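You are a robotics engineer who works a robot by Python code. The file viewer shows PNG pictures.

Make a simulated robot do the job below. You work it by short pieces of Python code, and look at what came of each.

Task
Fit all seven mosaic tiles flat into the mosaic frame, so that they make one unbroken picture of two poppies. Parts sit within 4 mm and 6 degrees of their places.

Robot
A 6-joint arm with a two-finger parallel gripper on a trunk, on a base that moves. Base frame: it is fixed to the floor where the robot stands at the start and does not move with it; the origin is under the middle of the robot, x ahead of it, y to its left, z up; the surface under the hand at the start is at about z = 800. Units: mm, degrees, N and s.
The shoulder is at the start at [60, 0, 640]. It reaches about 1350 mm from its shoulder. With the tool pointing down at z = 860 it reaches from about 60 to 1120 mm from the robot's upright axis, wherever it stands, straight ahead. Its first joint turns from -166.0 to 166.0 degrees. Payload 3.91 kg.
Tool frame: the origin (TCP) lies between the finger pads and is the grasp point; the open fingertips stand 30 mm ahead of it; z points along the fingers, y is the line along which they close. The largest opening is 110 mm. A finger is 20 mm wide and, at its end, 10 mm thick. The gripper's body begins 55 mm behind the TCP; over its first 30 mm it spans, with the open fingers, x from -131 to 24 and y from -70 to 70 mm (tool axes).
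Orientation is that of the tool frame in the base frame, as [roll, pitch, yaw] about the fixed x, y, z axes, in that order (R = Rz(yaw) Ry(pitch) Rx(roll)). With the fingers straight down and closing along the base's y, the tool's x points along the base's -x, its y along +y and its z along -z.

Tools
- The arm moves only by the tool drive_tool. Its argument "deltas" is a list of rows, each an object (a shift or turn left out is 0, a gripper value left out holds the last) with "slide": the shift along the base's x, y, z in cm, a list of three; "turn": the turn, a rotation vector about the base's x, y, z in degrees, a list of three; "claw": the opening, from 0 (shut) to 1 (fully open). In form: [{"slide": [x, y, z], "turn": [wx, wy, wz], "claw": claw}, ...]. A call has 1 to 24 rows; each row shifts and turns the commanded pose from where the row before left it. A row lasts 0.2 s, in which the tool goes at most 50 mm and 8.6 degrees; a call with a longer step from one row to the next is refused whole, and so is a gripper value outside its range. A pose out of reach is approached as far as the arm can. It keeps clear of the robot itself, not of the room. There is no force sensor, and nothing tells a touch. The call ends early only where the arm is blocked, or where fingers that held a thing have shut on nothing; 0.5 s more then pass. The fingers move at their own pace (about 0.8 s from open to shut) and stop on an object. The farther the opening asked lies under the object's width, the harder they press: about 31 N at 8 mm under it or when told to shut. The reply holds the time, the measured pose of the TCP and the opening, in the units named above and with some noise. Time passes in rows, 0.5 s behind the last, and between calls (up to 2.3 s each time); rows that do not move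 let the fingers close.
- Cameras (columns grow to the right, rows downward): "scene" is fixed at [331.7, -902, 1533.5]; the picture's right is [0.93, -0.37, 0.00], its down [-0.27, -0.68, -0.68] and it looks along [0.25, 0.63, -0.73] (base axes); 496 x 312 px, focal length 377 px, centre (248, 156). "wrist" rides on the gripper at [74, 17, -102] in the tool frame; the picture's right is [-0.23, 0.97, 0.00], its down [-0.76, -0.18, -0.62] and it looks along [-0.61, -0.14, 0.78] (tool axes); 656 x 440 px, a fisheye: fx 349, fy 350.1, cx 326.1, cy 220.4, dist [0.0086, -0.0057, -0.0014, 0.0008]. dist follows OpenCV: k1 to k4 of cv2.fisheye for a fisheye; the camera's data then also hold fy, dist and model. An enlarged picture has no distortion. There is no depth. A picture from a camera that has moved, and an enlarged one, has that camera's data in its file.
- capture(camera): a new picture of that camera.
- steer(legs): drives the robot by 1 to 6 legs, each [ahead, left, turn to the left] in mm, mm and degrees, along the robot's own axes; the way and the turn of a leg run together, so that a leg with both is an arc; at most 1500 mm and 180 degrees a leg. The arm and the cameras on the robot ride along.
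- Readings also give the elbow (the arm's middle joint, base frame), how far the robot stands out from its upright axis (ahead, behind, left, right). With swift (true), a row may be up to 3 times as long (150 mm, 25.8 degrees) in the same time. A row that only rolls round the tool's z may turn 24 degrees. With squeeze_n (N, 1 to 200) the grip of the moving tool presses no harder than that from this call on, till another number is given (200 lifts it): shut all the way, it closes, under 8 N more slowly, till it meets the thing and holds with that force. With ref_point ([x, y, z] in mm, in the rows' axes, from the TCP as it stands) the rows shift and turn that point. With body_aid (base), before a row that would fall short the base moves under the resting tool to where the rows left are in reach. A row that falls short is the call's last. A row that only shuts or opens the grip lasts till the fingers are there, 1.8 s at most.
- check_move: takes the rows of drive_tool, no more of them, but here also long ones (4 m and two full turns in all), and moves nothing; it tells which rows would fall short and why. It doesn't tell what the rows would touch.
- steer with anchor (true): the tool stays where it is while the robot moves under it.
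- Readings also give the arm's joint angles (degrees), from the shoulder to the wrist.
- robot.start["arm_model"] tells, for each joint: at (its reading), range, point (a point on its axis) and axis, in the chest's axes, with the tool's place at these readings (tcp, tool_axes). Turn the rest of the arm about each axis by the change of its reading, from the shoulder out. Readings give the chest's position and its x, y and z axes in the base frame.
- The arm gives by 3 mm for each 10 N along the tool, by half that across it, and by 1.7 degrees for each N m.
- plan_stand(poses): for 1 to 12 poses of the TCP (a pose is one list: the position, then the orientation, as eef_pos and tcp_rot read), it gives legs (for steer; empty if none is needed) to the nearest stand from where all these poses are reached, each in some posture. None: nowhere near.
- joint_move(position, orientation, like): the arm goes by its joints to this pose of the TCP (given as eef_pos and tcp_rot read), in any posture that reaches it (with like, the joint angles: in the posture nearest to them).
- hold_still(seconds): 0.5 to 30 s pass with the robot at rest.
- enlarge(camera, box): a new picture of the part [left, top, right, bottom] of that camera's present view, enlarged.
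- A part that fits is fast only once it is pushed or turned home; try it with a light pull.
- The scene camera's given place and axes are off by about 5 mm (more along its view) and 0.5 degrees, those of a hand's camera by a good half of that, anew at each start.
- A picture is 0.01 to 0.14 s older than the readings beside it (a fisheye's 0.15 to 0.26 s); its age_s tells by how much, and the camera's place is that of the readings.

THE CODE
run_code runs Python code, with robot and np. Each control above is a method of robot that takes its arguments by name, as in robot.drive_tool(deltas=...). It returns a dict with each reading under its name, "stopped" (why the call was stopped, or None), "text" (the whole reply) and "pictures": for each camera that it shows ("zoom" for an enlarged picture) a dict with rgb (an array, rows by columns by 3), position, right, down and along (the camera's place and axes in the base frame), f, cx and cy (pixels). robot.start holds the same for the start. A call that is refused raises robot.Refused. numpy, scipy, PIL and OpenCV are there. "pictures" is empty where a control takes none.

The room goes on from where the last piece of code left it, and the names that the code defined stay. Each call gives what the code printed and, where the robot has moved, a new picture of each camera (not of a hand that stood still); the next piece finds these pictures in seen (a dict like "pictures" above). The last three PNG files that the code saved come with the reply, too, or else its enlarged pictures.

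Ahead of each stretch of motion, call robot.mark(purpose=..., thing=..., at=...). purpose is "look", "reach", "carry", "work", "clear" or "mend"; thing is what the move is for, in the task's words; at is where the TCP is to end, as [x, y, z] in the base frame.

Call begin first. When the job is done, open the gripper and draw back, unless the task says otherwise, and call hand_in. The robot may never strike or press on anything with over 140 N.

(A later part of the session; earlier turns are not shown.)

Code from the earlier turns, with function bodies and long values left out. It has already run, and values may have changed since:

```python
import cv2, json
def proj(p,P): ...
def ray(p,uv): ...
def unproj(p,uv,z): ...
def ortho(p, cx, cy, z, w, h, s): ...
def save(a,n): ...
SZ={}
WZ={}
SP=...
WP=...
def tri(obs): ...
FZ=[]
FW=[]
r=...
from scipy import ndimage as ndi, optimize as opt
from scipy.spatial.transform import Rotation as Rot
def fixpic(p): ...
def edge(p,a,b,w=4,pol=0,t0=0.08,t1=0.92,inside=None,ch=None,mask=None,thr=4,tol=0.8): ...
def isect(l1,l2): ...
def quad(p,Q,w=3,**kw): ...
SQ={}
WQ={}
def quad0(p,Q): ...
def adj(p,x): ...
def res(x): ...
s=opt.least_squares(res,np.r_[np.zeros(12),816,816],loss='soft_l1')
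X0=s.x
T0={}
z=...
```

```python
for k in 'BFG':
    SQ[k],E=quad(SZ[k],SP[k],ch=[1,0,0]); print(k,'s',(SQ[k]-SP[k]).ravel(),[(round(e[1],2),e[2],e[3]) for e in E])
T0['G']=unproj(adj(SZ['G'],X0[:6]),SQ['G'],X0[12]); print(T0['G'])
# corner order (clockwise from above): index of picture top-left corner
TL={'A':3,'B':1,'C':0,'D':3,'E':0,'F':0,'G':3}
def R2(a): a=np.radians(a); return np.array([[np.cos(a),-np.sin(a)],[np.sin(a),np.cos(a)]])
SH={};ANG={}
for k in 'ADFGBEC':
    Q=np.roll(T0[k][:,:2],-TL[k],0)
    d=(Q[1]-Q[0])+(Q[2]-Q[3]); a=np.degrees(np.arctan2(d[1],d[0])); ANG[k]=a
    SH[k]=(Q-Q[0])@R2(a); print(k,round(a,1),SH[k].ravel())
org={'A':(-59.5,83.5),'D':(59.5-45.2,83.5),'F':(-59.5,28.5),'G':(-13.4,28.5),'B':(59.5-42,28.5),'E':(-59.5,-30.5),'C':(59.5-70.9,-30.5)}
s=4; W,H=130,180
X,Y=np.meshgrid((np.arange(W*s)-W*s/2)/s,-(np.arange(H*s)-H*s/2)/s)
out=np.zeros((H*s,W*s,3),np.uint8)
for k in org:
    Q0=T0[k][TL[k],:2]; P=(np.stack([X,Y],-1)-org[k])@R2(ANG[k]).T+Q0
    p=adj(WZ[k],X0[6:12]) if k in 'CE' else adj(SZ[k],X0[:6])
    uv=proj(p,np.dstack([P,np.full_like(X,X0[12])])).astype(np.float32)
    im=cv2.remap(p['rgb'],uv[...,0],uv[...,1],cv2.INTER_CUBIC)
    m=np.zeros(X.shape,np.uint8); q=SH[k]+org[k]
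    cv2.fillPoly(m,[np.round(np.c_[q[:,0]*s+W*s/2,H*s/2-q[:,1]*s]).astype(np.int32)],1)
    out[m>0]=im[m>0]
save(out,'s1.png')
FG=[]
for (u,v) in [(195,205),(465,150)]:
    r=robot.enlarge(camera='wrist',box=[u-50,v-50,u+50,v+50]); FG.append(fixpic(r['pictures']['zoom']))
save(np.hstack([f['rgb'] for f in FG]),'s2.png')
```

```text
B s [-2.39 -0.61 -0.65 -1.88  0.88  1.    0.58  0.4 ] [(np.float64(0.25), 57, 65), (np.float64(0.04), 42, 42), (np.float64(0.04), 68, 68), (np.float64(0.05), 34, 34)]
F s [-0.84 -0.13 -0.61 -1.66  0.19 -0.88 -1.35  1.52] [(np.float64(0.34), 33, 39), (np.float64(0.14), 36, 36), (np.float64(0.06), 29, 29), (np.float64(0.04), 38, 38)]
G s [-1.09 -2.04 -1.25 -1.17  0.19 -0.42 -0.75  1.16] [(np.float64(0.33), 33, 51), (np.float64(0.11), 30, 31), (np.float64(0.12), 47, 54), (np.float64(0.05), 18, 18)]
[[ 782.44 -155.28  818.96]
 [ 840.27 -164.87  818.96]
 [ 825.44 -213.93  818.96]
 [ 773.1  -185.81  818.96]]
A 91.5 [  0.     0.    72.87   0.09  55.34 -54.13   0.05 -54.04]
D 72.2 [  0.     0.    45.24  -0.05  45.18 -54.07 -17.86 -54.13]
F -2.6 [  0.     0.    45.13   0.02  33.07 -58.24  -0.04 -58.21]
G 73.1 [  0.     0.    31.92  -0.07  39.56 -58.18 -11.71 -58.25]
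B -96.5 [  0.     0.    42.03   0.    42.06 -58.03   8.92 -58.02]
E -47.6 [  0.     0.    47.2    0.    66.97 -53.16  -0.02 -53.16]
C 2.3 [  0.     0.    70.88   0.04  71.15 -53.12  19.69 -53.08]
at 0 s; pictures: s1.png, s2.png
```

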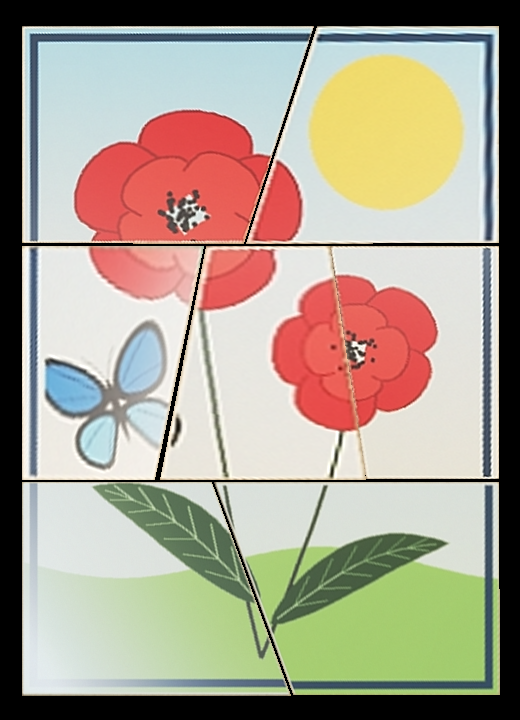

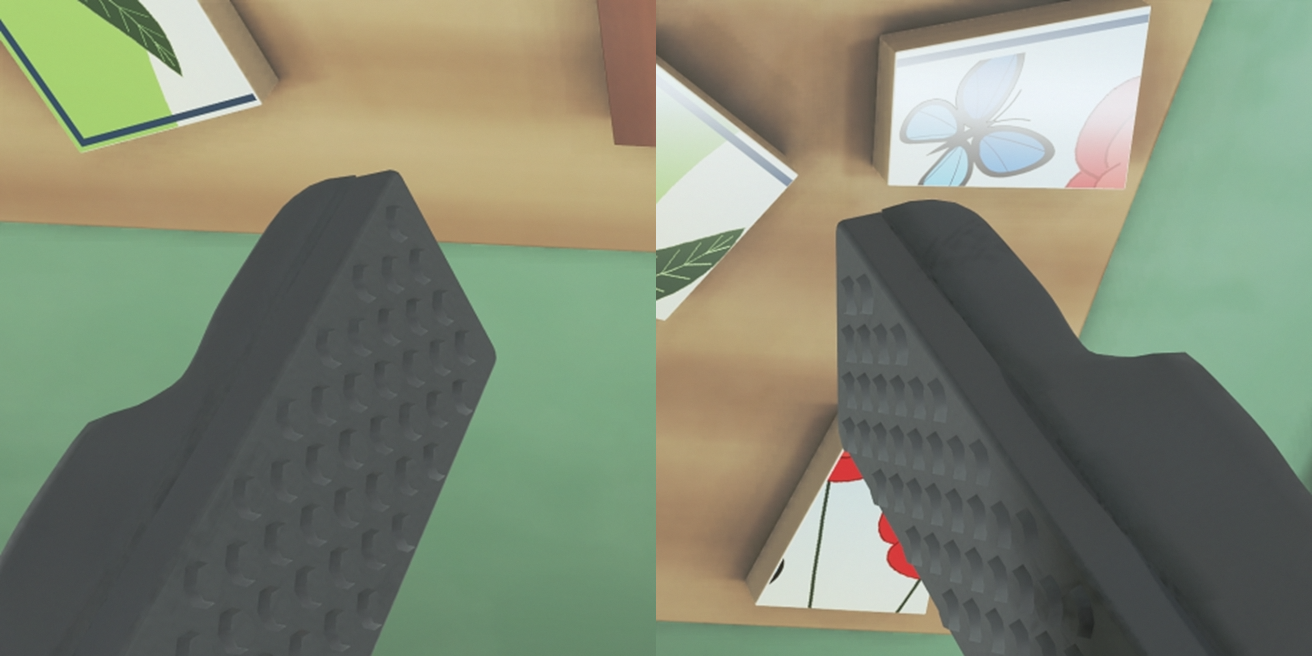

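```python
def RT(r): return Rot.from_euler('xyz',r['tcp_rot'],degrees=True).as_matrix(), np.array(r['eef_pos'],float)
Rs,ts=RT(robot.start)
w=robot.start['pictures']['wrist']
def camR(p): return np.c_[p['right'],p['down'],p['along']]
np.set_printoptions(precision=4)
print(Rs.T@(w['position']-ts)); print(Rs.T@camR(w))
np.set_printoptions(precision=2)
def totool(p,R,t):
    q=dict(p); q['position']=R.T@(p['position']-t)
    for a in ('right','down','along'): q[a]=R.T@p[a]
    return q
for f,pts,y in ((FG[0],[(397,168),(498,356),(372,655),(130,620)],-55),(FG[1],[(180,222),(183,440),(305,655),(520,655)],55)):
    q=totool(f,Rs,ts); q['position']=np.array([74,17,-102.])
    for uv in pts:
        d=ray(q,uv); print(y,q['position']+d*(y-q['position'][1])/d[1])
# thickness: find lower edge of visible side faces
def zprofile(p,P0,P1,dz):
    t=np.linspace(0.15,0.85,40)[:,None]; L=P0+(P1-P0)*t; g=p['rgb'].astype(float).mean(2); o=[]
    for d in dz:
        uv=proj(p,L+[0,0,d]); o.append(ndi.map_coordinates(g,[uv[:,1],uv[:,0]],order=1).mean())
    return np.array(o)
dz=np.arange(2,-18,-0.1)
def peaks(o,dz,n=3):
    g=np.abs(ndi.gaussian_filter1d(o,3,order=1)); i=[j for j in range(1,len(g)-1) if g[j]>g[j-1] and g[j]>=g[j+1]]
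    i=sorted(i,key=lambda j:-g[j])[:n]; return [(round(float(dz[j]),1),round(float(g[j]),1)) for j in i]
for k,i in (('A',2),('B',2),('D',2),('E',2),('G',2),('F',2),('fi',0),('fi',1),('fo',2)):
    print(k,'scene',peaks(zprofile(adj(SZ[k],X0[:6]),T0[k][i],T0[k][(i+1)%4],dz),dz))
for k,i in (('A',0),('B',0),('C',0),('E',2),('F',3),('fi',1)):
    print(k,'wrist',peaks(zprofile(adj(WZ[k],X0[6:12]),T0[k][i],T0[k][(i+1)%4],dz),dz))
```

```text
[  73.3      16.481  -103.6714]
[[-0.2277 -0.7614 -0.6069]
 [ 0.9737 -0.1781 -0.1421]
 [ 0.0001 -0.6234  0.782 ]]
-55 [ 10.67 -55.    27.73]
-55 [ -8.03 -55.    27.71]
-55 [ -7.93 -55.    -7.3 ]
-55 [ 11.59 -55.   -23.24]
55 [ 5.69 55.   37.82]
55 [-14.7   55.    37.48]
55 [-14.97  55.     5.57]
55 [  8.29  55.   -25.67]
A scene [(-0.1, 6.2), (-12.5, 2.4), (1.6, 1.1)]
B scene [(-0.1, 6.9), (-12.5, 2.7), (-14.0, 0.5)]
D scene [(-0.1, 11.3), (1.0, 3.9), (-12.4, 0.9)]
E scene [(-0.1, 10.3), (1.6, 1.3), (-12.3, 0.8)]
G scene [(-0.1, 8.0), (1.0, 4.1), (-12.2, 2.1)]
F scene [(-0.2, 8.0), (-12.5, 2.5), (-17.2, 0.7)]
fi scene [(-0.2, 8.0), (-4.8, 4.3), (1.1, 0.8)]
fi scene [(-0.0, 4.2), (-5.3, 3.5), (-7.8, 0.3)]
fo scene [(-0.0, 7.5), (-12.8, 3.0), (-8.3, 1.2)]
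A wrist [(0.1, 6.2), (1.5, 3.2), (-12.3, 3.1)]
B wrist [(0.2, 7.7), (1.6, 3.6), (-12.2, 1.5)]
C wrist [(-0.0, 6.6), (-12.4, 3.1), (-13.8, 0.9)]
E wrist [(0.2, 6.8), (-12.2, 1.6), (1.7, 0.5)]
F wrist [(0.3, 6.8), (-12.2, 1.9), (-13.9, 0.3)]
fi wrist [(0.1, 4.3), (-5.0, 3.1), (-8.4, 0.2)]
at 0 s; pictures: none, as the robot has not moved
```

```python
def centroid(Q):
    x,y=Q[:,0],Q[:,1];x1,y1=np.roll(x,-1),np.roll(y,-1);c=x*y1-x1*y
    return np.array([((x+x1)*c).sum(),((y+y1)*c).sum()])/(3*c.sum())
CEN={k:centroid(T0[k][:,:2]) for k in SH}; print(CEN)
def Rpsi(psi): return Rot.from_euler('xyz',[180,0,180+psi],degrees=True).as_matrix()
LOG=[]
def log(r):
    if 'wrist' in r['pictures']: LOG.append((RT(r),r['pictures']['wrist']['position'].copy(),camR(r['pictures']['wrist']),cmd.copy()))
cmd=np.array([574.2,-322.2,1150.1,0.0]); claw=1.0
log(robot.start)
def sstep(u): u=np.clip(u,0,1); return u*u*(3-2*u)
def trap(u,a=0.15):
    u=np.clip(u,0,1);v=1/(1-a)
    return np.where(u<a,v*u*u/(2*a),np.where(u>1-a,1-v*(1-u)**2/(2*a),v*(u-a/2)))
def rows_of(P,claws=None):
    P=np.vstack([cmd,P]);D=np.diff(P,axis=0);rows=[]
    for i,d in enumerate(D):
        row={'slide':[float(v)/10 for v in d[:3]],'turn':[0,0,float(d[3])]}
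        if claws is not None and claws[i] is not None: row['claw']=float(claws[i])
        rows.append(row)
    assert np.linalg.norm(D[:,:3],axis=1).max()<=50 and np.abs(D[:,3]).max()<=8.6,(np.linalg.norm(D[:,:3],axis=1).max(),np.abs(D[:,3]).max())
    return rows
def run(P,claws=None,**kw):
    global cmd,last
    rows=rows_of(P,claws)
    r=robot.drive_tool(deltas=rows,**kw); cmd=np.array(P[-1],float); last=r; log(r)
    print('stopped',r['stopped'],'t',r['time'],r['eef_pos'],r['tcp_rot'],r['finger_gap'],r['joint angles'],'cmd',cmd)
    return r
goal=np.array([*CEN['A'],819+30+40,ANG['A']-180])
n=13;u=np.arange(1,n+1)/n
P=cmd+(goal-cmd)*np.c_[sstep(u*1.1),sstep(u*1.1),sstep(u),trap(u)]
print(robot.check_move(deltas=rows_of(P))['text'])
robot.mark(purpose='reach',thing='mosaic tile with the big poppy (top left)',at=[*map(float,CEN['A']),844.0])
r=run(P,[0.72]*n); print(r['text'])
```

```text
{'A': array([ 514.95, -588.57]), 'D': array([ 609.39, -238.88]), 'F': array([ 692.85, -145.49]), 'G': array([ 807.45, -180.71]), 'B': array([ 554.19, -493.54]), 'E': array([ 695.64, -238.36]), 'C': array([ 656.15, -598.9 ])}
every row is in reach
stopped None t 4.0 [511.8, -588.4, 888.8] [-179.8, 0.0, 91.4] 78.9 [52.5, 15.1, 0.0, 90.6, 0.0, 74.2, 36.2] cmd [ 514.95 -588.57  889.    -88.5 ]
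time: 4.0
eef_pos: [511.8, -588.4, 888.8]
tcp_rot: [-179.8, 0.0, 91.4]
finger_gap: 78.9
joint angles: [52.5, 15.1, 0.0, 90.6, 0.0, 74.2, 36.2]
elbow: [179.7, -156.9, 1199.4]
joints allow a turn about the tool's z of: [130.0, -200.0]
robot x, y, heading: [0.7, 3.0, 0.1]
stands out: [578.0, 305.0, 305.0, 723.0]
chest position: [61.9, -0.2, 639.0]
chest axes: [[1.0, 0.0, -0.0029], [0.0, 1.0, 0.0026], [0.0029, -0.0026, 1.0]]
at 4 s; pictures: scene, wrist
```

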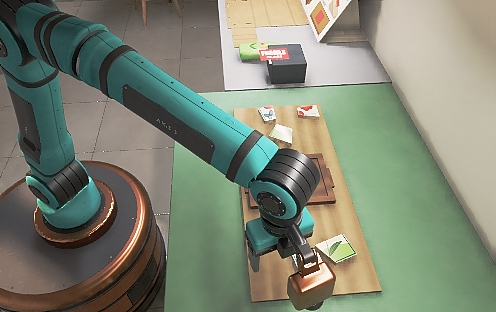

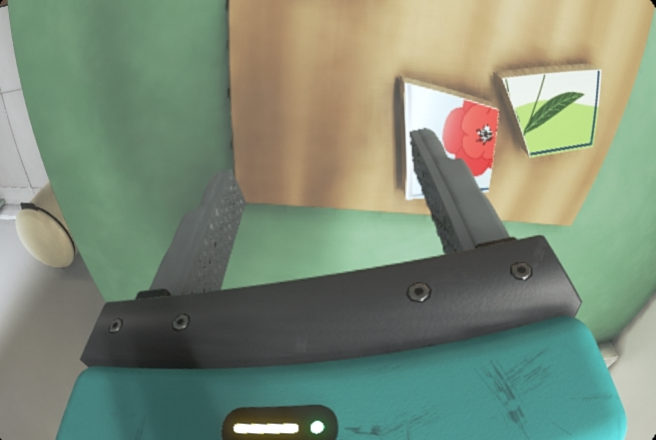

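```python
def overlay(p,polys,s=2):
    im=cv2.resize(p['rgb'],None,fx=s,fy=s,interpolation=cv2.INTER_CUBIC).copy()
    for Q in polys:
        t=np.linspace(0,1,12)[:,None]
        L=np.vstack([Q[i]+(Q[(i+1)%len(Q)]-Q[i])*t for i in range(len(Q))])
        if ((L-p['position'])@p['along']).min()<5: continue
        uv=(proj(p,L)+0.5)*s-0.5
        cv2.polylines(im,[np.round(uv*16).astype(np.int32)],True,(255,0,255),1,cv2.LINE_AA,4)
    return im
print({k:v for k,v in seen['wrist'].items() if k!='rgb'})
print({k:v for k,v in r['pictures']['wrist'].items() if k!='rgb'})
save(overlay(seen['wrist'],T0.values()),'s1.png')
save(overlay(r['pictures']['wrist'],T0.values()),'s2.png')
z=fixpic(robot.enlarge(camera='scene',box=[230,200,400,307])['pictures']['zoom'])
save(overlay(adj(z,X0[:6]),T0.values()),'s3.png')
```

```text
{'position': array([ 527.8, -515.2,  991.5]), 'right': array([ 0.98, -0.2 , -0.  ]), 'down': array([-0.16, -0.76,  0.62]), 'along': array([-0.13, -0.61, -0.78]), 'f': 349.0, 'cx': 326.1, 'cy': 220.4, 'fy': 350.1, 'dist': array([ 0.01, -0.01, -0.  ,  0.  ]), 'model': 'fisheye', 'age_s': 0.214}
Traceback (most recent call last):
  File "code10", line 12, in <module>
    print({k:v for k,v in r['pictures']['wrist'].items() if k!='rgb'})
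                          ~~~~~~~~~~~~~^^^^^^^^^
KeyError: 'wrist'
at 4 s; pictures: none, as the robot has not moved
```

```python
save(overlay(seen['wrist'],T0.values()),'s1.png')
z=fixpic(robot.enlarge(camera='wrist',box=[370,30,620,230])['pictures']['zoom'])
save(overlay(z,T0.values()),'s2.png')
z=fixpic(robot.enlarge(camera='scene',box=[230,200,400,307])['pictures']['zoom'])
save(overlay(adj(z,X0[:6]),T0.values()),'s3.png')
```

```text
at 4 s; pictures: s1.png, s2.png, s3.png
```

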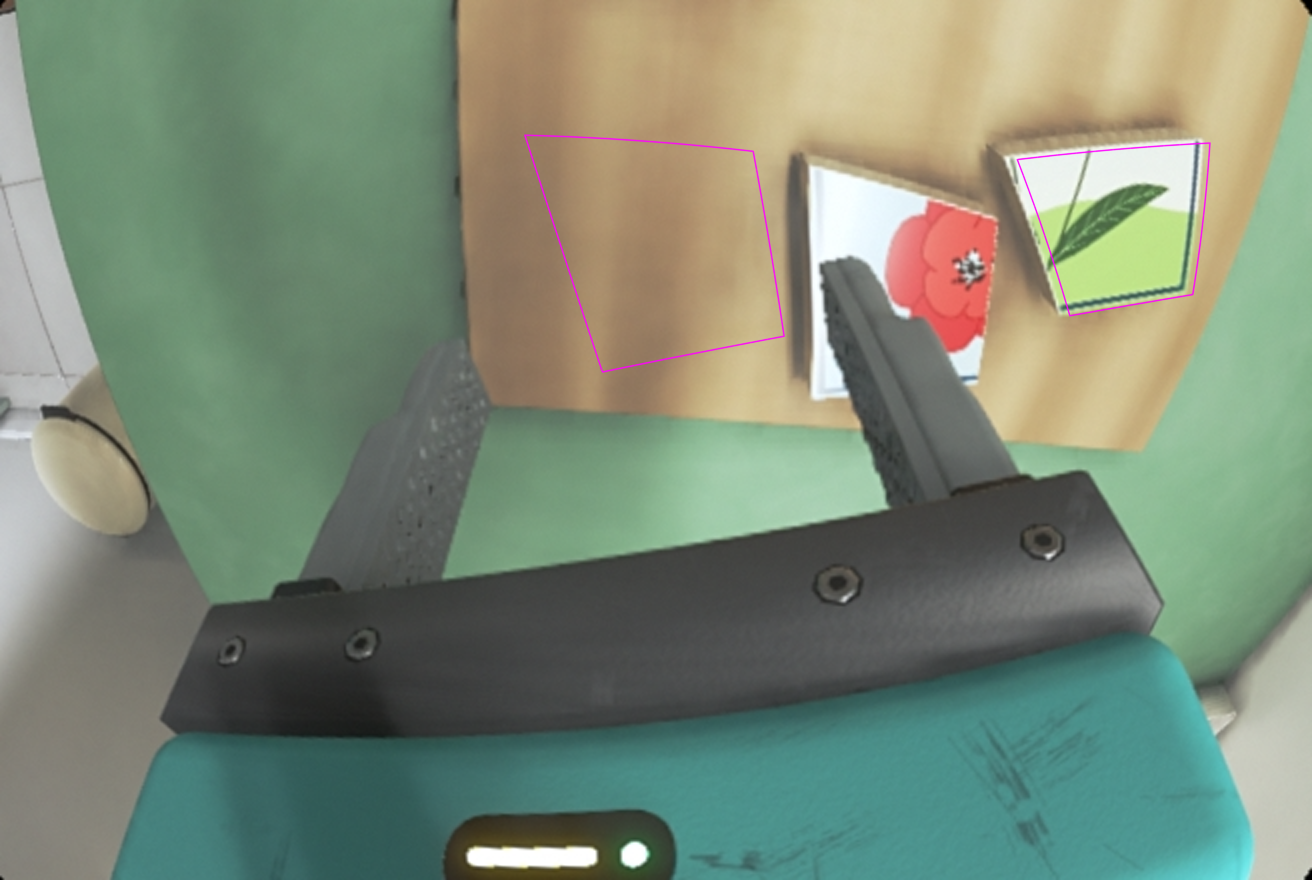

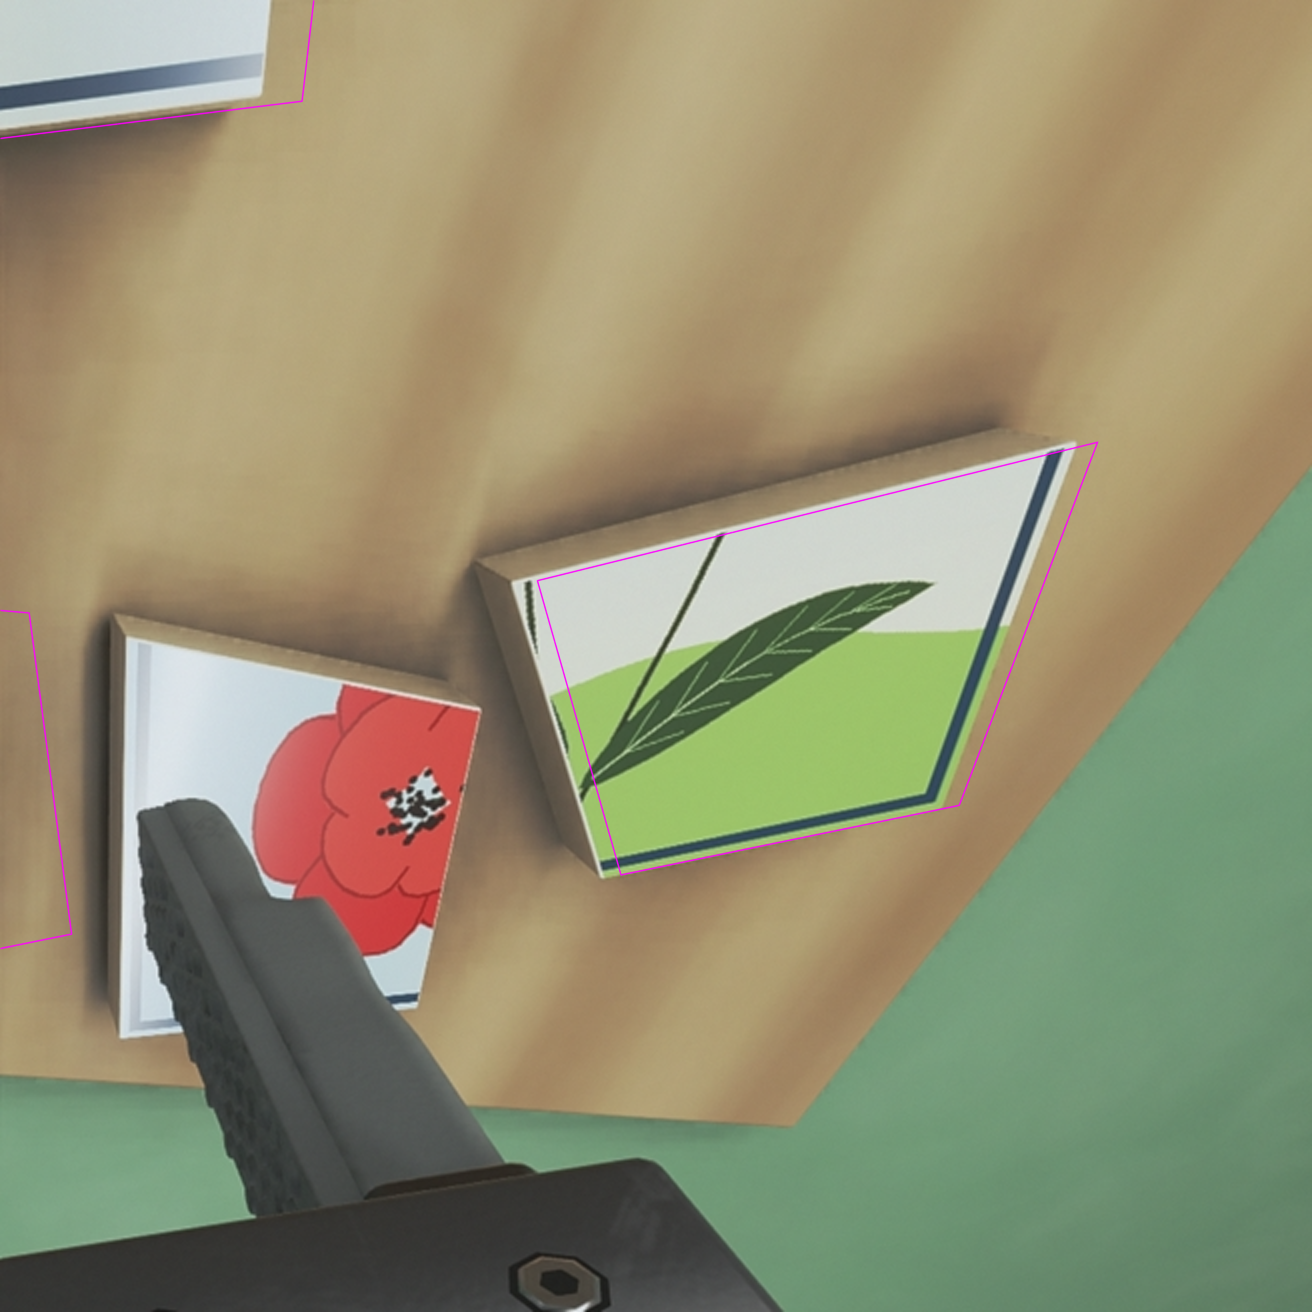

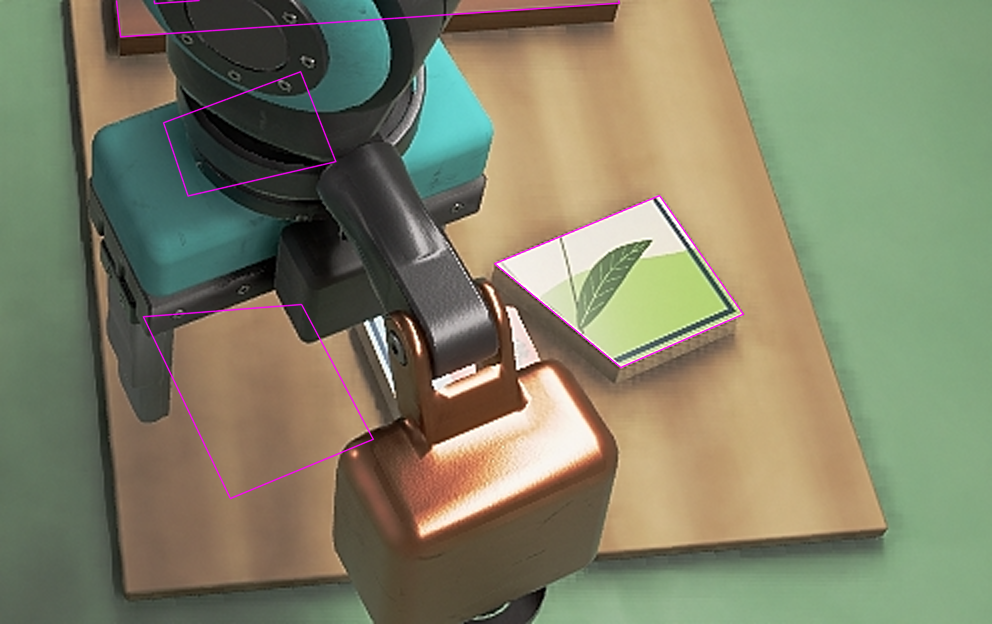

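```python
LOC={k:SH[k]-centroid(SH[k]) for k in SH}
def tilepts(k,x): return np.c_[LOC[k]@R2(x[3]).T+x[:2],np.full(4,x[2])]
def zoom_at(cam,pts,base=None,margin=12,minsize=90):
    base=base or seen[cam]; uv=proj(base,pts); lo=uv.min(0)-margin; hi=uv.max(0)+margin
    H,W=base['rgb'].shape[:2]
    c=(lo+hi)/2; h=np.maximum((hi-lo)/2,np.array([minsize,minsize*(1 if cam=='wrist' else 0.63)])/2)
    b=[max(0,c[0]-h[0]),max(0,c[1]-h[1]),min(W,c[0]+h[0]),min(H,c[1]+h[1])]
    return fixpic(robot.enlarge(camera=cam,box=[int(round(v)) for v in b])['pictures']['zoom'])
w1=seen['wrist']; r1=last
QA=unproj(w1,np.array([(811,399),(811,166),(997,217),(977,383)])/2,819); print(QA)
zA=zoom_at('wrist',QA); zC=zoom_at('wrist',T0['C']-[5,0,0])
zL=fixpic(robot.enlarge(camera='wrist',box=[160,160,290,290])['pictures']['zoom'])
zR=fixpic(robot.enlarge(camera='wrist',box=[385,120,515,250])['pictures']['zoom'])
save(np.vstack([np.hstack([zA['rgb'],zC['rgb']]),np.hstack([zL['rgb'],zR['rgb']])]),'s1.png')
zB=fixpic(robot.enlarge(camera='wrist',box=[270,0,560,30])['pictures']['zoom'])
save(overlay(zB,T0.values(),1),'s2.png')
z=fixpic(robot.enlarge(camera='scene',box=[225,95,345,170])['pictures']['zoom'])
save(overlay(adj(z,X0[:6]),T0.values()),'s3.png')
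```

```text
[[ 550.41 -644.16  819.  ]
 [ 557.02 -571.28  819.  ]
 [ 609.18 -592.18  819.  ]
 [ 605.46 -648.35  819.  ]]
at 4 s; pictures: s1.png, s2.png, s3.png
```

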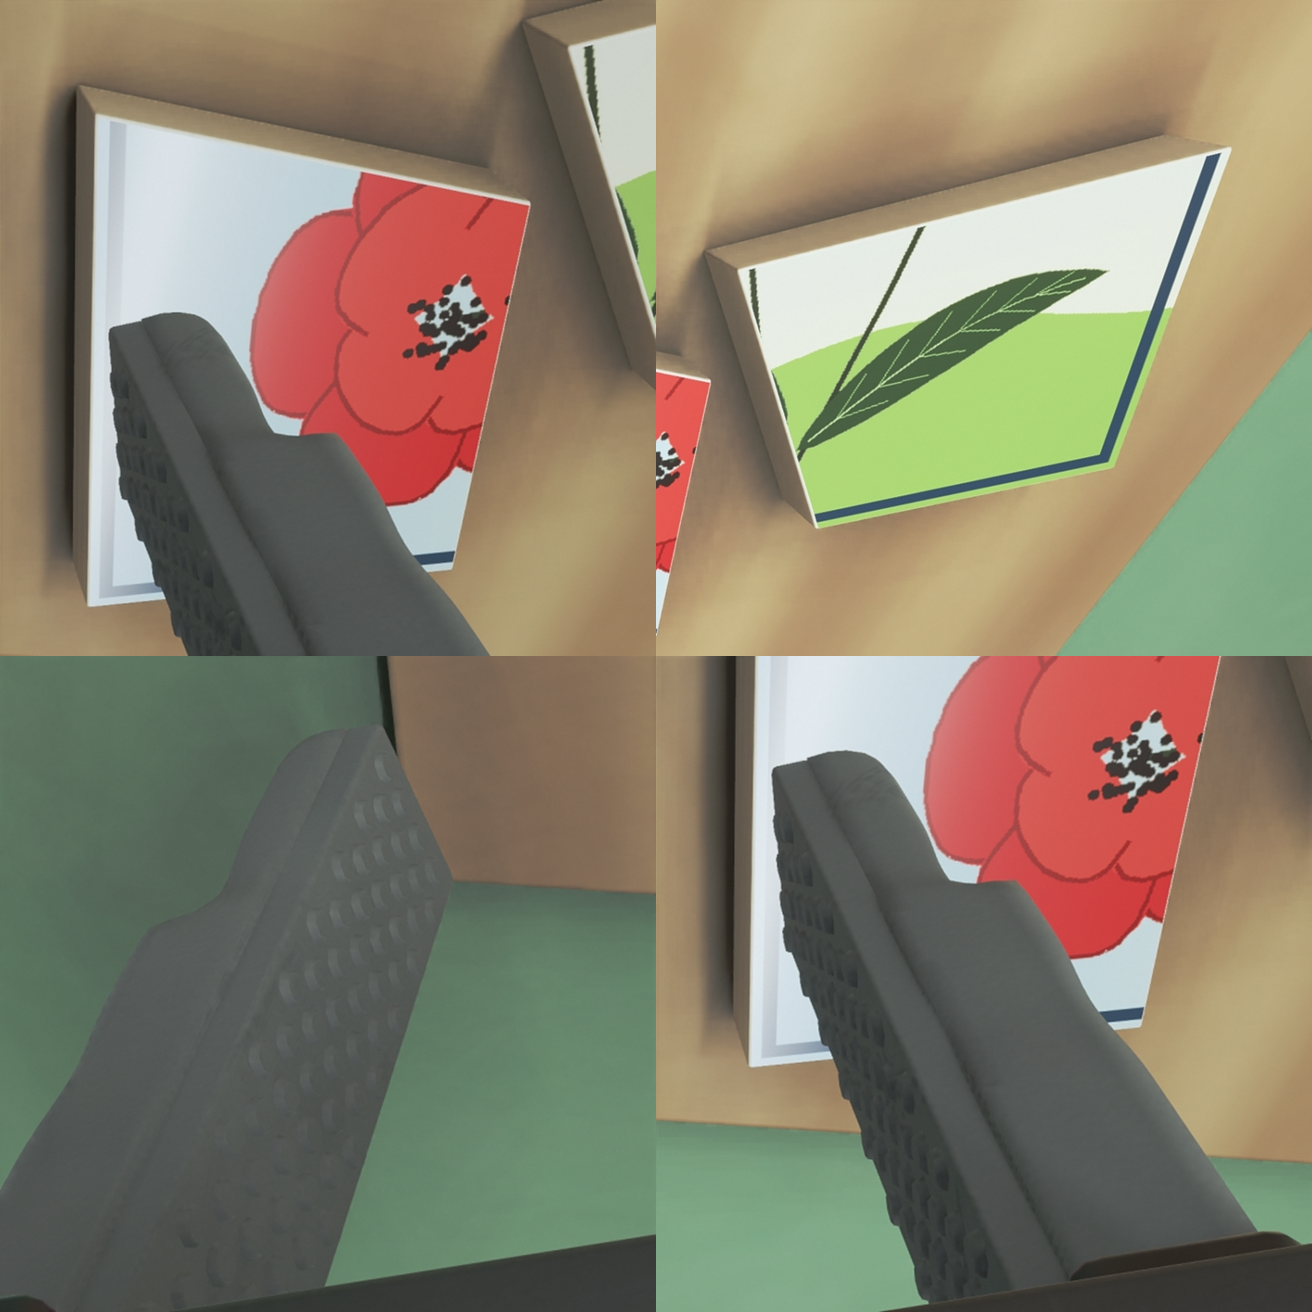

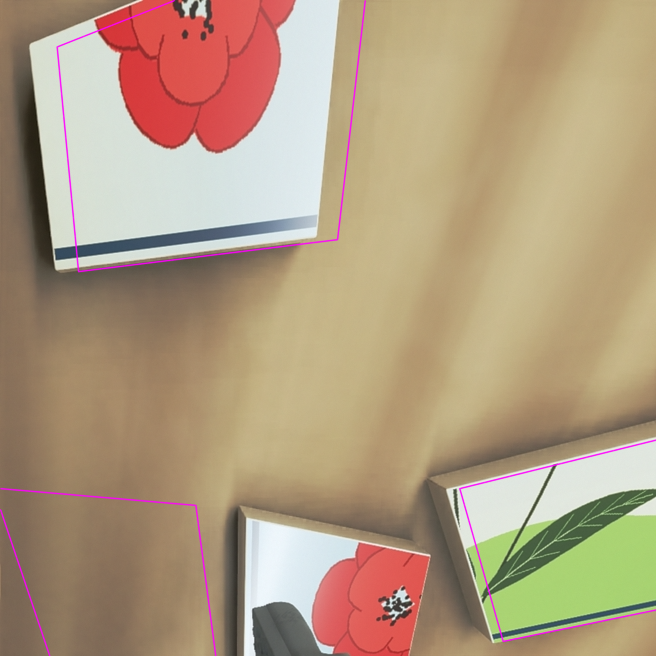

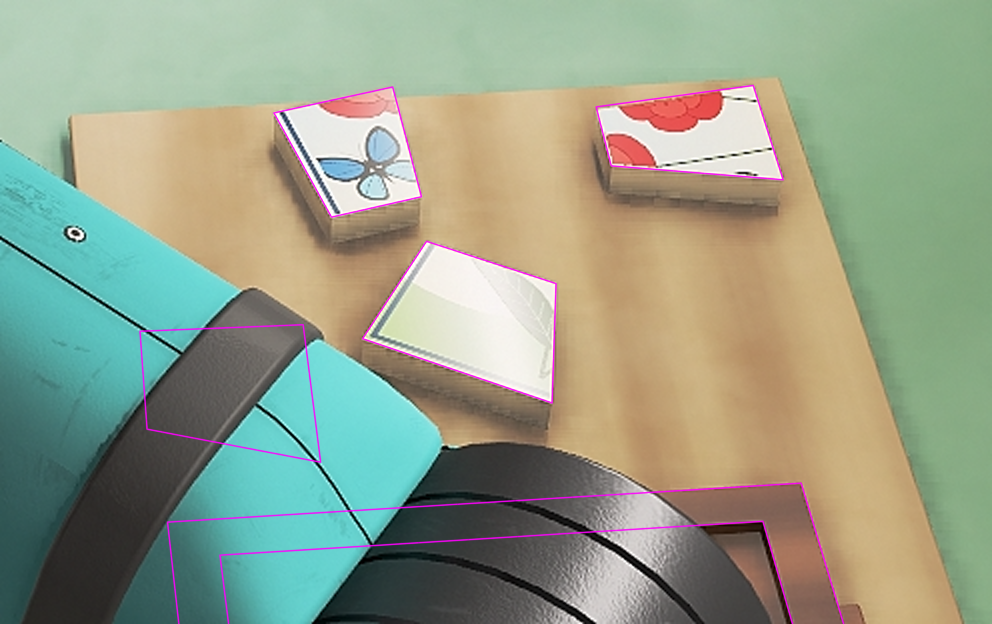

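```python
MC=np.array([[-0.2277,-0.7614,-0.6069],[0.9737,-0.1781,-0.1421],[0.0,-0.6234,0.782]]); u_,_,v_=np.linalg.svd(MC); MC=u_@v_
CN=np.array([74,17,-102.])
R1,t1=RT(r1); np.set_printoptions(precision=4);print(R1.T@camR(w1),R1.T@(w1['position']-t1));np.set_printoptions(precision=2)
def toolpose(p): R=camR(p)@MC.T; u,_,v=np.linalg.svd(R); R=u@v; return R,p['position']-R@CN
def rv(x): return Rot.from_rotvec(np.radians(x)).as_matrix()
def setcam(p,R,t): q=dict(p); q['position']=t; q['right'],q['down'],q['along']=R.T; return q
def cam_tool(p,he): return setcam(p,rv(he[3:6])@MC,CN+he[:3])
def cam_world(p,he,dv=np.zeros(6)):
    R,t=toolpose(p); R=rv(dv[3:])@R; t=t+dv[:3]
    return setcam(p,R@rv(he[3:6])@MC,t+R@(CN+he[:3]))
def lineres(p,P0,P1,uv):
    # mm distance between the 3D line and the rays through uv
    d=ray(p,uv); e=(P1-P0)/np.linalg.norm(P1-P0); n=np.cross(d,e); n/=np.linalg.norm(n,axis=1,keepdims=True)
    return n@(P0-p['position'])
FE=[]
for p,sg,gap,es in ((FG[0],-1,110,{'tip':((403,180),(492,345)),'back':((492,368),(375,648)),'ty':((358,176),(393,170))}),
              (FG[1],1,110,{'tip':((180,235),(183,430)),'ty':((184,220),(226,211))}),
              (zL,-1,79.1,{'tip':((400,104),(450,216)),'back':((450,235),(328,620)),'ty':((352,73),(380,69))}),
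              (zR,1,79.1,{'tip':((116,116),(119,165)),'ty':((120,109),(150,105))})):
    for nm,(a,b) in es.items():
        e=edge(p,a,b,w=3,thr=1.5); print(sg,gap,nm,e[0].ravel(),e[1:]); FE.append((p,sg,gap,nm,e[0]))
def fing_res(he,off,hw):
    o=[]
    for p,sg,gap,nm,uv in FE:
        y=sg*(gap/2+off)
        P={'tip':([hw,y,30],[-hw,y,30]),'back':([-hw,y,30],[-hw,y,0]),'ty':([hw,y,30],[hw,y+1,30])}[nm]
        o.append(lineres(cam_tool(p,he),np.array(P[0],float),np.array(P[1],float),uv))
    return np.concatenate(o)
s=opt.least_squares(lambda x:np.r_[fing_res(x[:6],x[6],x[7])/0.1,x[:3]/3,x[3:6]/0.3,(x[6]-0.3)/0.5,(x[7]-10)/0.5],np.r_[np.zeros(7),10]); print(s.x,fing_res(s.x[:6],s.x[6],s.x[7]))
HE=s.x[:6].copy()
def tile_edges(p,Q,w=4,**kw):
    c=Q.mean(0);o=[]
    for i in range(4):
        e=edge(p,Q[i],Q[(i+1)%4],w=w,pol=0,inside=c,**kw)
        if e is not None: o.append((i,e))
    return o
def fit_tile(k,p,E,x0):
    def f(x):
        P=tilepts(k,x); return np.concatenate([lineres(p,P[i],P[(i+1)%4],e[0]) for i,e in E])
    s=opt.least_squares(f,x0,loss='soft_l1',f_scale=0.15); return s.x,f(s.x)
EA=tile_edges(zA,np.array([(88,606),(97,114),(529,203),(452,569.)]),ch=[0,0,1]); print([(i,e[1:]) for i,e in EA])
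EC=tile_edges(zC,np.array([(81,268),(574,148),(457,466),(161,528.)]),ch=[0,1,0]); print([(i,e[1:]) for i,e in EC])
EB=tile_edges(zB,np.array([(348,-80),(315,235),(56,269),(30,44.)]),ch=[0,0,1]); print([(i,e[1:]) for i,e in EB])
for k,z,E,x0 in (('A',zA,EA,[580,-613,819,86]),('C',zC,EC,[*CEN['C'],819,ANG['C']]),('B',zB,EB,[*CEN['B'],819,ANG['B']])):
    print(k,np.array(x0),*fit_tile(k,cam_world(z,HE),E,x0))
print(toolpose(w1)[1],cmd)
```

```text
[[-0.2289 -0.7603 -0.608 ]
 [ 0.9735 -0.1801 -0.1413]
 [-0.0021 -0.6241  0.7813]] [  72.7872   17.4251 -102.7615]
-1 110 tip [414.05 199.94 480.8  323.46] (np.float64(0.025966174933129325), 79, 79)
-1 110 back [477.87 402.17 388.42 612.55] (np.float64(0.04845884374099484), 128, 128)
-1 110 ty [362.17 175.23 386.83 169.94] (np.float64(0.05122567624334178), 15, 15)
1 110 tip [179.78 258.61 181.32 402.6 ] (np.float64(0.14676270532559618), 81, 82)
1 110 ty [189.12 218.89 220.8  212.11] (np.float64(0.04280333402410521), 19, 19)
-1 79.1 tip [405.02 118.09 443.77 201.33] (np.float64(0.08188951082264928), 52, 52)
-1 79.1 back [434.82 281.81 342.79 571.75] (np.float64(0.10444830497597164), 170, 170)
Traceback (most recent call last):
  File "code13", line 22, in <module>
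    e=edge(p,a,b,w=3,thr=1.5); print(sg,gap,nm,e[0].ravel(),e[1:]); FE.append((p,sg,gap,nm,e[0]))
                                               ~^^^
TypeError: 'NoneType' object is not subscriptable
at 4 s; pictures: none, as the robot has not moved
```

```python
for nm,(a,b) in {'tip':((116,116),(119,165)),'ty':((120,109),(150,105))}.items():
    e=edge(zR,a,b,w=3,thr=1.5); print(nm,e[0].ravel(),e[1:]); FE.append((zR,1,79.1,nm,e[0]))
def fing_res(he,off,hw):
    o=[]
    for p,sg,gap,nm,uv in FE:
        y=sg*(gap/2+off)
        P={'tip':([hw,y,30],[-hw,y,30]),'back':([-hw,y,30],[-hw,y,0]),'ty':([hw,y,30],[hw,y+1,30])}[nm]
        o.append(lineres(cam_tool(p,he),np.array(P[0],float),np.array(P[1],float),uv))
    return np.concatenate(o)
s=opt.least_squares(lambda x:np.r_[fing_res(x[:6],x[6],x[7])/0.1,x[:3]/3,x[3:6]/0.3,(x[6]-0.3)/0.5,(x[7]-10)/0.5],np.r_[np.zeros(7),10]); print(s.x,fing_res(s.x[:6],s.x[6],s.x[7]))
HE=s.x[:6].copy()
def tile_edges(p,Q,w=4,**kw):
    c=Q.mean(0);o=[]
    for i in range(4):
        e=edge(p,Q[i],Q[(i+1)%4],w=w,pol=0,inside=c,**kw)
        if e is not None: o.append((i,e))
    return o
def fit_tile(k,p,E,x0):
    def f(x):
        P=tilepts(k,x); return np.concatenate([lineres(p,P[i],P[(i+1)%4],e[0]) for i,e in E])
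    s=opt.least_squares(f,x0,loss='soft_l1',f_scale=0.15); return s.x,f(s.x)
pe=lambda E:print([(i,round(float(e[1]),2),e[2],e[3]) for i,e in E])
EA=tile_edges(zA,np.array([(88,606),(97,114),(529,203),(452,569.)]),ch=[0,0,1]); pe(EA)
EC=tile_edges(zC,np.array([(81,268),(574,148),(457,466),(161,528.)]),ch=[0,1,0]); pe(EC)
EB=tile_edges(zB,np.array([(348,-80),(315,235),(56,269),(30,44.)]),ch=[0,0,1]); pe(EB)
for k,z,E,x0 in (('A',zA,EA,[580,-613,819,86]),('C',zC,EC,[*CEN['C'],819,ANG['C']]),('B',zB,EB,[*CEN['B'],819,ANG['B']])):
    print(k,np.array(x0),*fit_tile(k,cam_world(z,HE),E,x0))
print(toolpose(w1)[1],cmd)
```

```text
tip [115.42 121.87 118.29 155.96] (np.float64(0.08260205284277221), 20, 21)
ty [123.67 109.14 144.86 104.61] (np.float64(0.019476151311678642), 13, 13)
[ 1.07  2.66 -2.45  0.17  0.07  0.09  0.58  9.67] [ 0.02  0.03  0.03  0.01 -0.01 -0.    0.01  0.01  0.    0.   -0.02 -0.02 -0.03 -0.02 -0.01 -0.01 -0.   -0.  ]
[(0, 0.09, 207, 207), (1, 0.04, 118, 186), (2, 0.42, 157, 158), (3, 0.22, 27, 154)]
[(0, 0.04, 210, 214), (1, 0.03, 143, 143), (2, 0.05, 128, 128), (3, 0.03, 73, 115)]
[(0, 0.04, 102, 102), (1, 0.06, 110, 110), (2, 0.08, 96, 96), (3, 0.43, 31, 38)]
A [ 580 -613  819   86] [ 580.86 -611.78  822.39   85.72] [ 0.05 -0.09  0.09 -0.05 -0.13  0.05 -0.12  0.29]
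C [ 656.15 -598.9   819.      2.3 ] [ 653.3  -596.24  823.31    2.32] [ 0.01  0.02  0.02 -0.06  0.02  0.03 -0.05  0.02]
B [ 554.19 -493.54  819.    -96.5 ] [ 551.23 -491.01  822.85  -96.42] [ 0.03  0.04 -0.05 -0.07  0.06  0.03  0.02 -0.34]
[ 512.37 -589.73  889.64] [ 514.95 -588.57  889.    -88.5 ]
at 4 s; pictures: none, as the robot has not moved
```

```python
def camw(p,c=None):
    c=cmd if c is None else c
    R,_=toolpose(p); Rn=Rpsi(c[3]); v=Rot.from_matrix(R@Rn.T).as_rotvec(); v[2]=0; R=Rot.from_rotvec(v).as_matrix()@Rn
    return setcam(p,R@rv(HE[3:6])@MC,c[:3]+R@(CN+HE[:3]))
xA=fit_tile('A',camw(zA),EA,[580,-613,819,86])[0]; xC=fit_tile('C',camw(zC),EC,[*CEN['C'],819,ANG['C']])[0]; xB=fit_tile('B',camw(zB),EB,[*CEN['B'],819,ANG['B']])[0]
print(xA,xC,xB)
def segd(p,a,b): t=np.clip((p-a)@(b-a)/((b-a)@(b-a)),0,1); return np.linalg.norm(p-a-t*(b-a))
def pdist(P,Q): return min(min(segd(p,B[i],B[(i+1)%len(B)]) for p in A for i in range(len(B))) for A,B in ((P,Q),(Q,P)))
def fingers(c,gap): return [np.array([(-10,s*gap/2),(10,s*gap/2),(10,s*(gap/2+10)),(-10,s*(gap/2+10))])@R2(c[3]).T+c[:2] for s in (-1,1)]
g=np.array([*(xA[:2]+R2(xA[3])@[-8,0]),(xA[2]+xC[2]+xB[2])/3+30-4.5,xA[3]-180]); print(g)
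print([(pdist(f,tilepts('A',xA)[:,:2]),pdist(f,tilepts('C',xC)[:,:2])) for f in fingers(g,62)])
n=7;u=np.arange(1,n+1)/n
P=cmd+(g-cmd)*np.c_[sstep(u*7/4),sstep(u*7/4),sstep(u),sstep(u*7/4)]
print(P)
robot.mark(purpose='reach',thing='mosaic tile with the big poppy (top left)',at=[float(v) for v in g[:3]])
r=run(P,[62/110]*n)
def cap(cam='wrist'): 
    p=robot.capture(camera=cam)['pictures'][cam]; return p
w=cap(); z=zoom_at('wrist',tilepts('A',xA),camw(w))
save(overlay(camw(z),[tilepts('A',xA),tilepts('C',xC)],2),'s1.png')
```

```text
[ 583.51 -610.42  821.75   85.88] [ 655.9  -594.68  822.68    2.49] [ 553.53 -489.75  822.21  -96.26]
[ 582.93 -618.4   847.71  -94.12]
[(np.float64(5.173508119315366), np.float64(70.63287700212526)), (np.float64(2.689089748606402), np.float64(6.455458678122876))]
[[ 525.57 -593.23  886.71  -89.38]
 [ 548.94 -603.49  880.81  -91.31]
 [ 572.31 -613.74  872.75  -93.24]
 [ 582.93 -618.4   863.96  -94.12]
 [ 582.93 -618.4   855.9   -94.12]
 [ 582.93 -618.4   850.    -94.12]
 [ 582.93 -618.4   847.71  -94.12]]
stopped None t 5.8 [581.8, -615.6, 849.6] [-179.9, -0.1, 85.9] 61.9 [49.9, 22.1, 0.0, 84.6, 0.1, 73.1, 44.1] cmd [ 582.93 -618.4   847.71  -94.12]
at 6 s; pictures: scene, wrist, s1.png
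```

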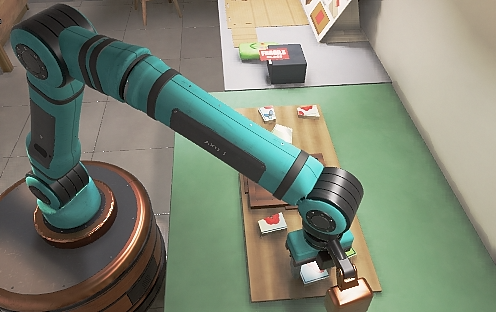

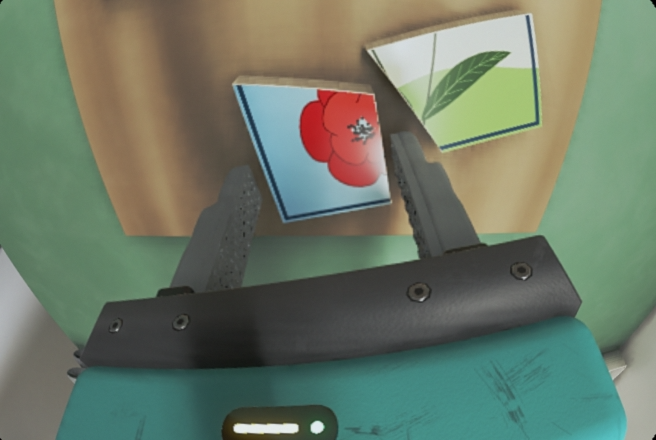

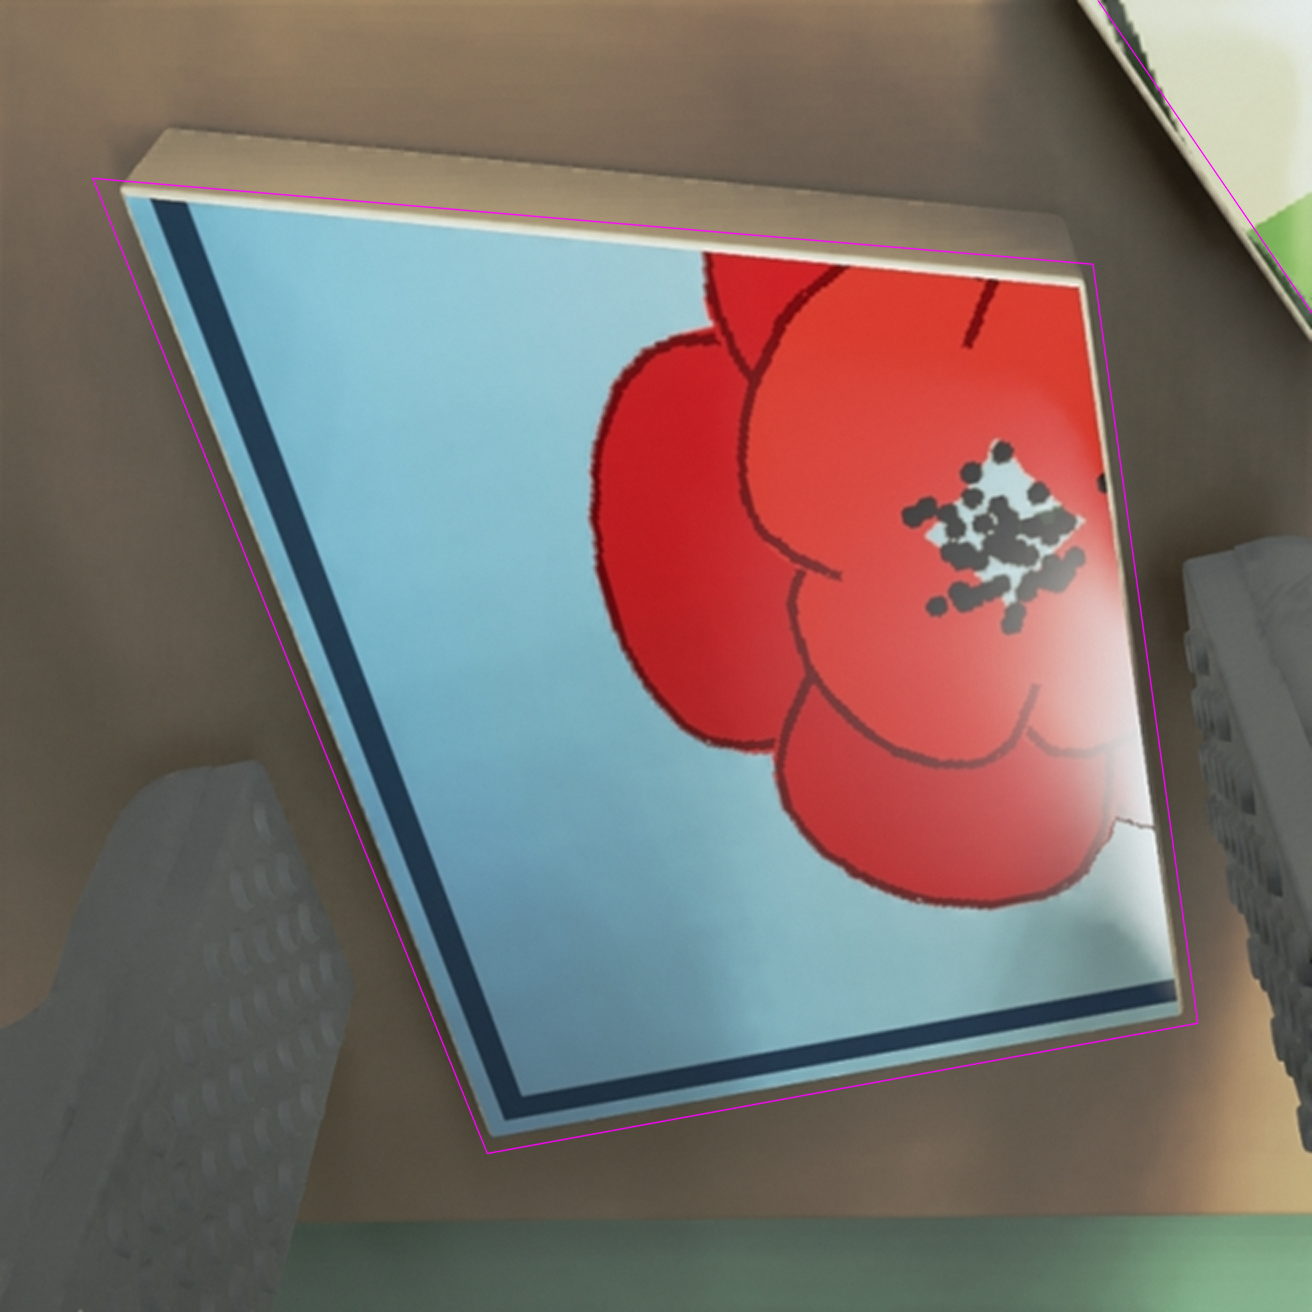

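```python
zold=z
print(toolpose(zold)[1],toolpose(seen['wrist'])[1],zold['age_s'],seen['wrist']['age_s'])
z=zoom_at('wrist',tilepts('A',xA),camw(seen['wrist'])); print(toolpose(z)[1])
def meas_tile(k,z,x0,ws=(14,5,3),ch=None,verbose=True,**kw):
    x=np.array(x0,float)
    for w in ws:
        E=tile_edges(z,proj(z,tilepts(k,x)),w=w,ch=ch,**kw); x,rs=fit_tile(k,z,E,x)
    if verbose: pe(E);print(k,x,rs)
    return x
xo=meas_tile('A',camw(zold),xA,ch=[.6,.2,.2]); xn=meas_tile('A',camw(z),xA,ch=[.6,.2,.2])
z2=zoom_at('wrist',tilepts('C',xC),camw(seen['wrist'])); xc=meas_tile('C',camw(z2),xC-[0,0,3,0],ws=(6,3),ch=[0,1,0])
save(overlay(camw(z),[tilepts('A',xn)],2),'s1.png');save(overlay(camw(z2),[tilepts('C',xc)],2),'s2.png')
```

```text
[ 580.66 -617.69  849.06] [ 580.66 -617.69  849.06] 0.223 0.223
[ 580.66 -617.69  849.06]
[(0, 0.12, 211, 211), (1, 0.07, 108, 201), (2, 0.3, 154, 155), (3, 0.01, 146, 146)]
A [ 582.47 -612.38  815.88   85.67] [ 0.21  0.08 -0.07 -0.29  0.19  0.22 -0.12 -0.27]
[(0, 0.12, 211, 211), (1, 0.07, 107, 201), (2, 0.29, 152, 155), (3, 0.02, 146, 146)]
A [ 582.47 -612.38  815.88   85.67] [ 0.21  0.08 -0.07 -0.29  0.19  0.22 -0.12 -0.27]
[(0, 0.04, 221, 228), (1, 0.09, 154, 154), (2, 0.01, 130, 130), (3, 0.09, 125, 130)]
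C [ 654.56 -594.25  819.82    2.19] [ 0.03  0.07 -0.01 -0.12  0.06  0.11 -0.13  0.  ]
at 6 s; pictures: s1.png, s2.png
```

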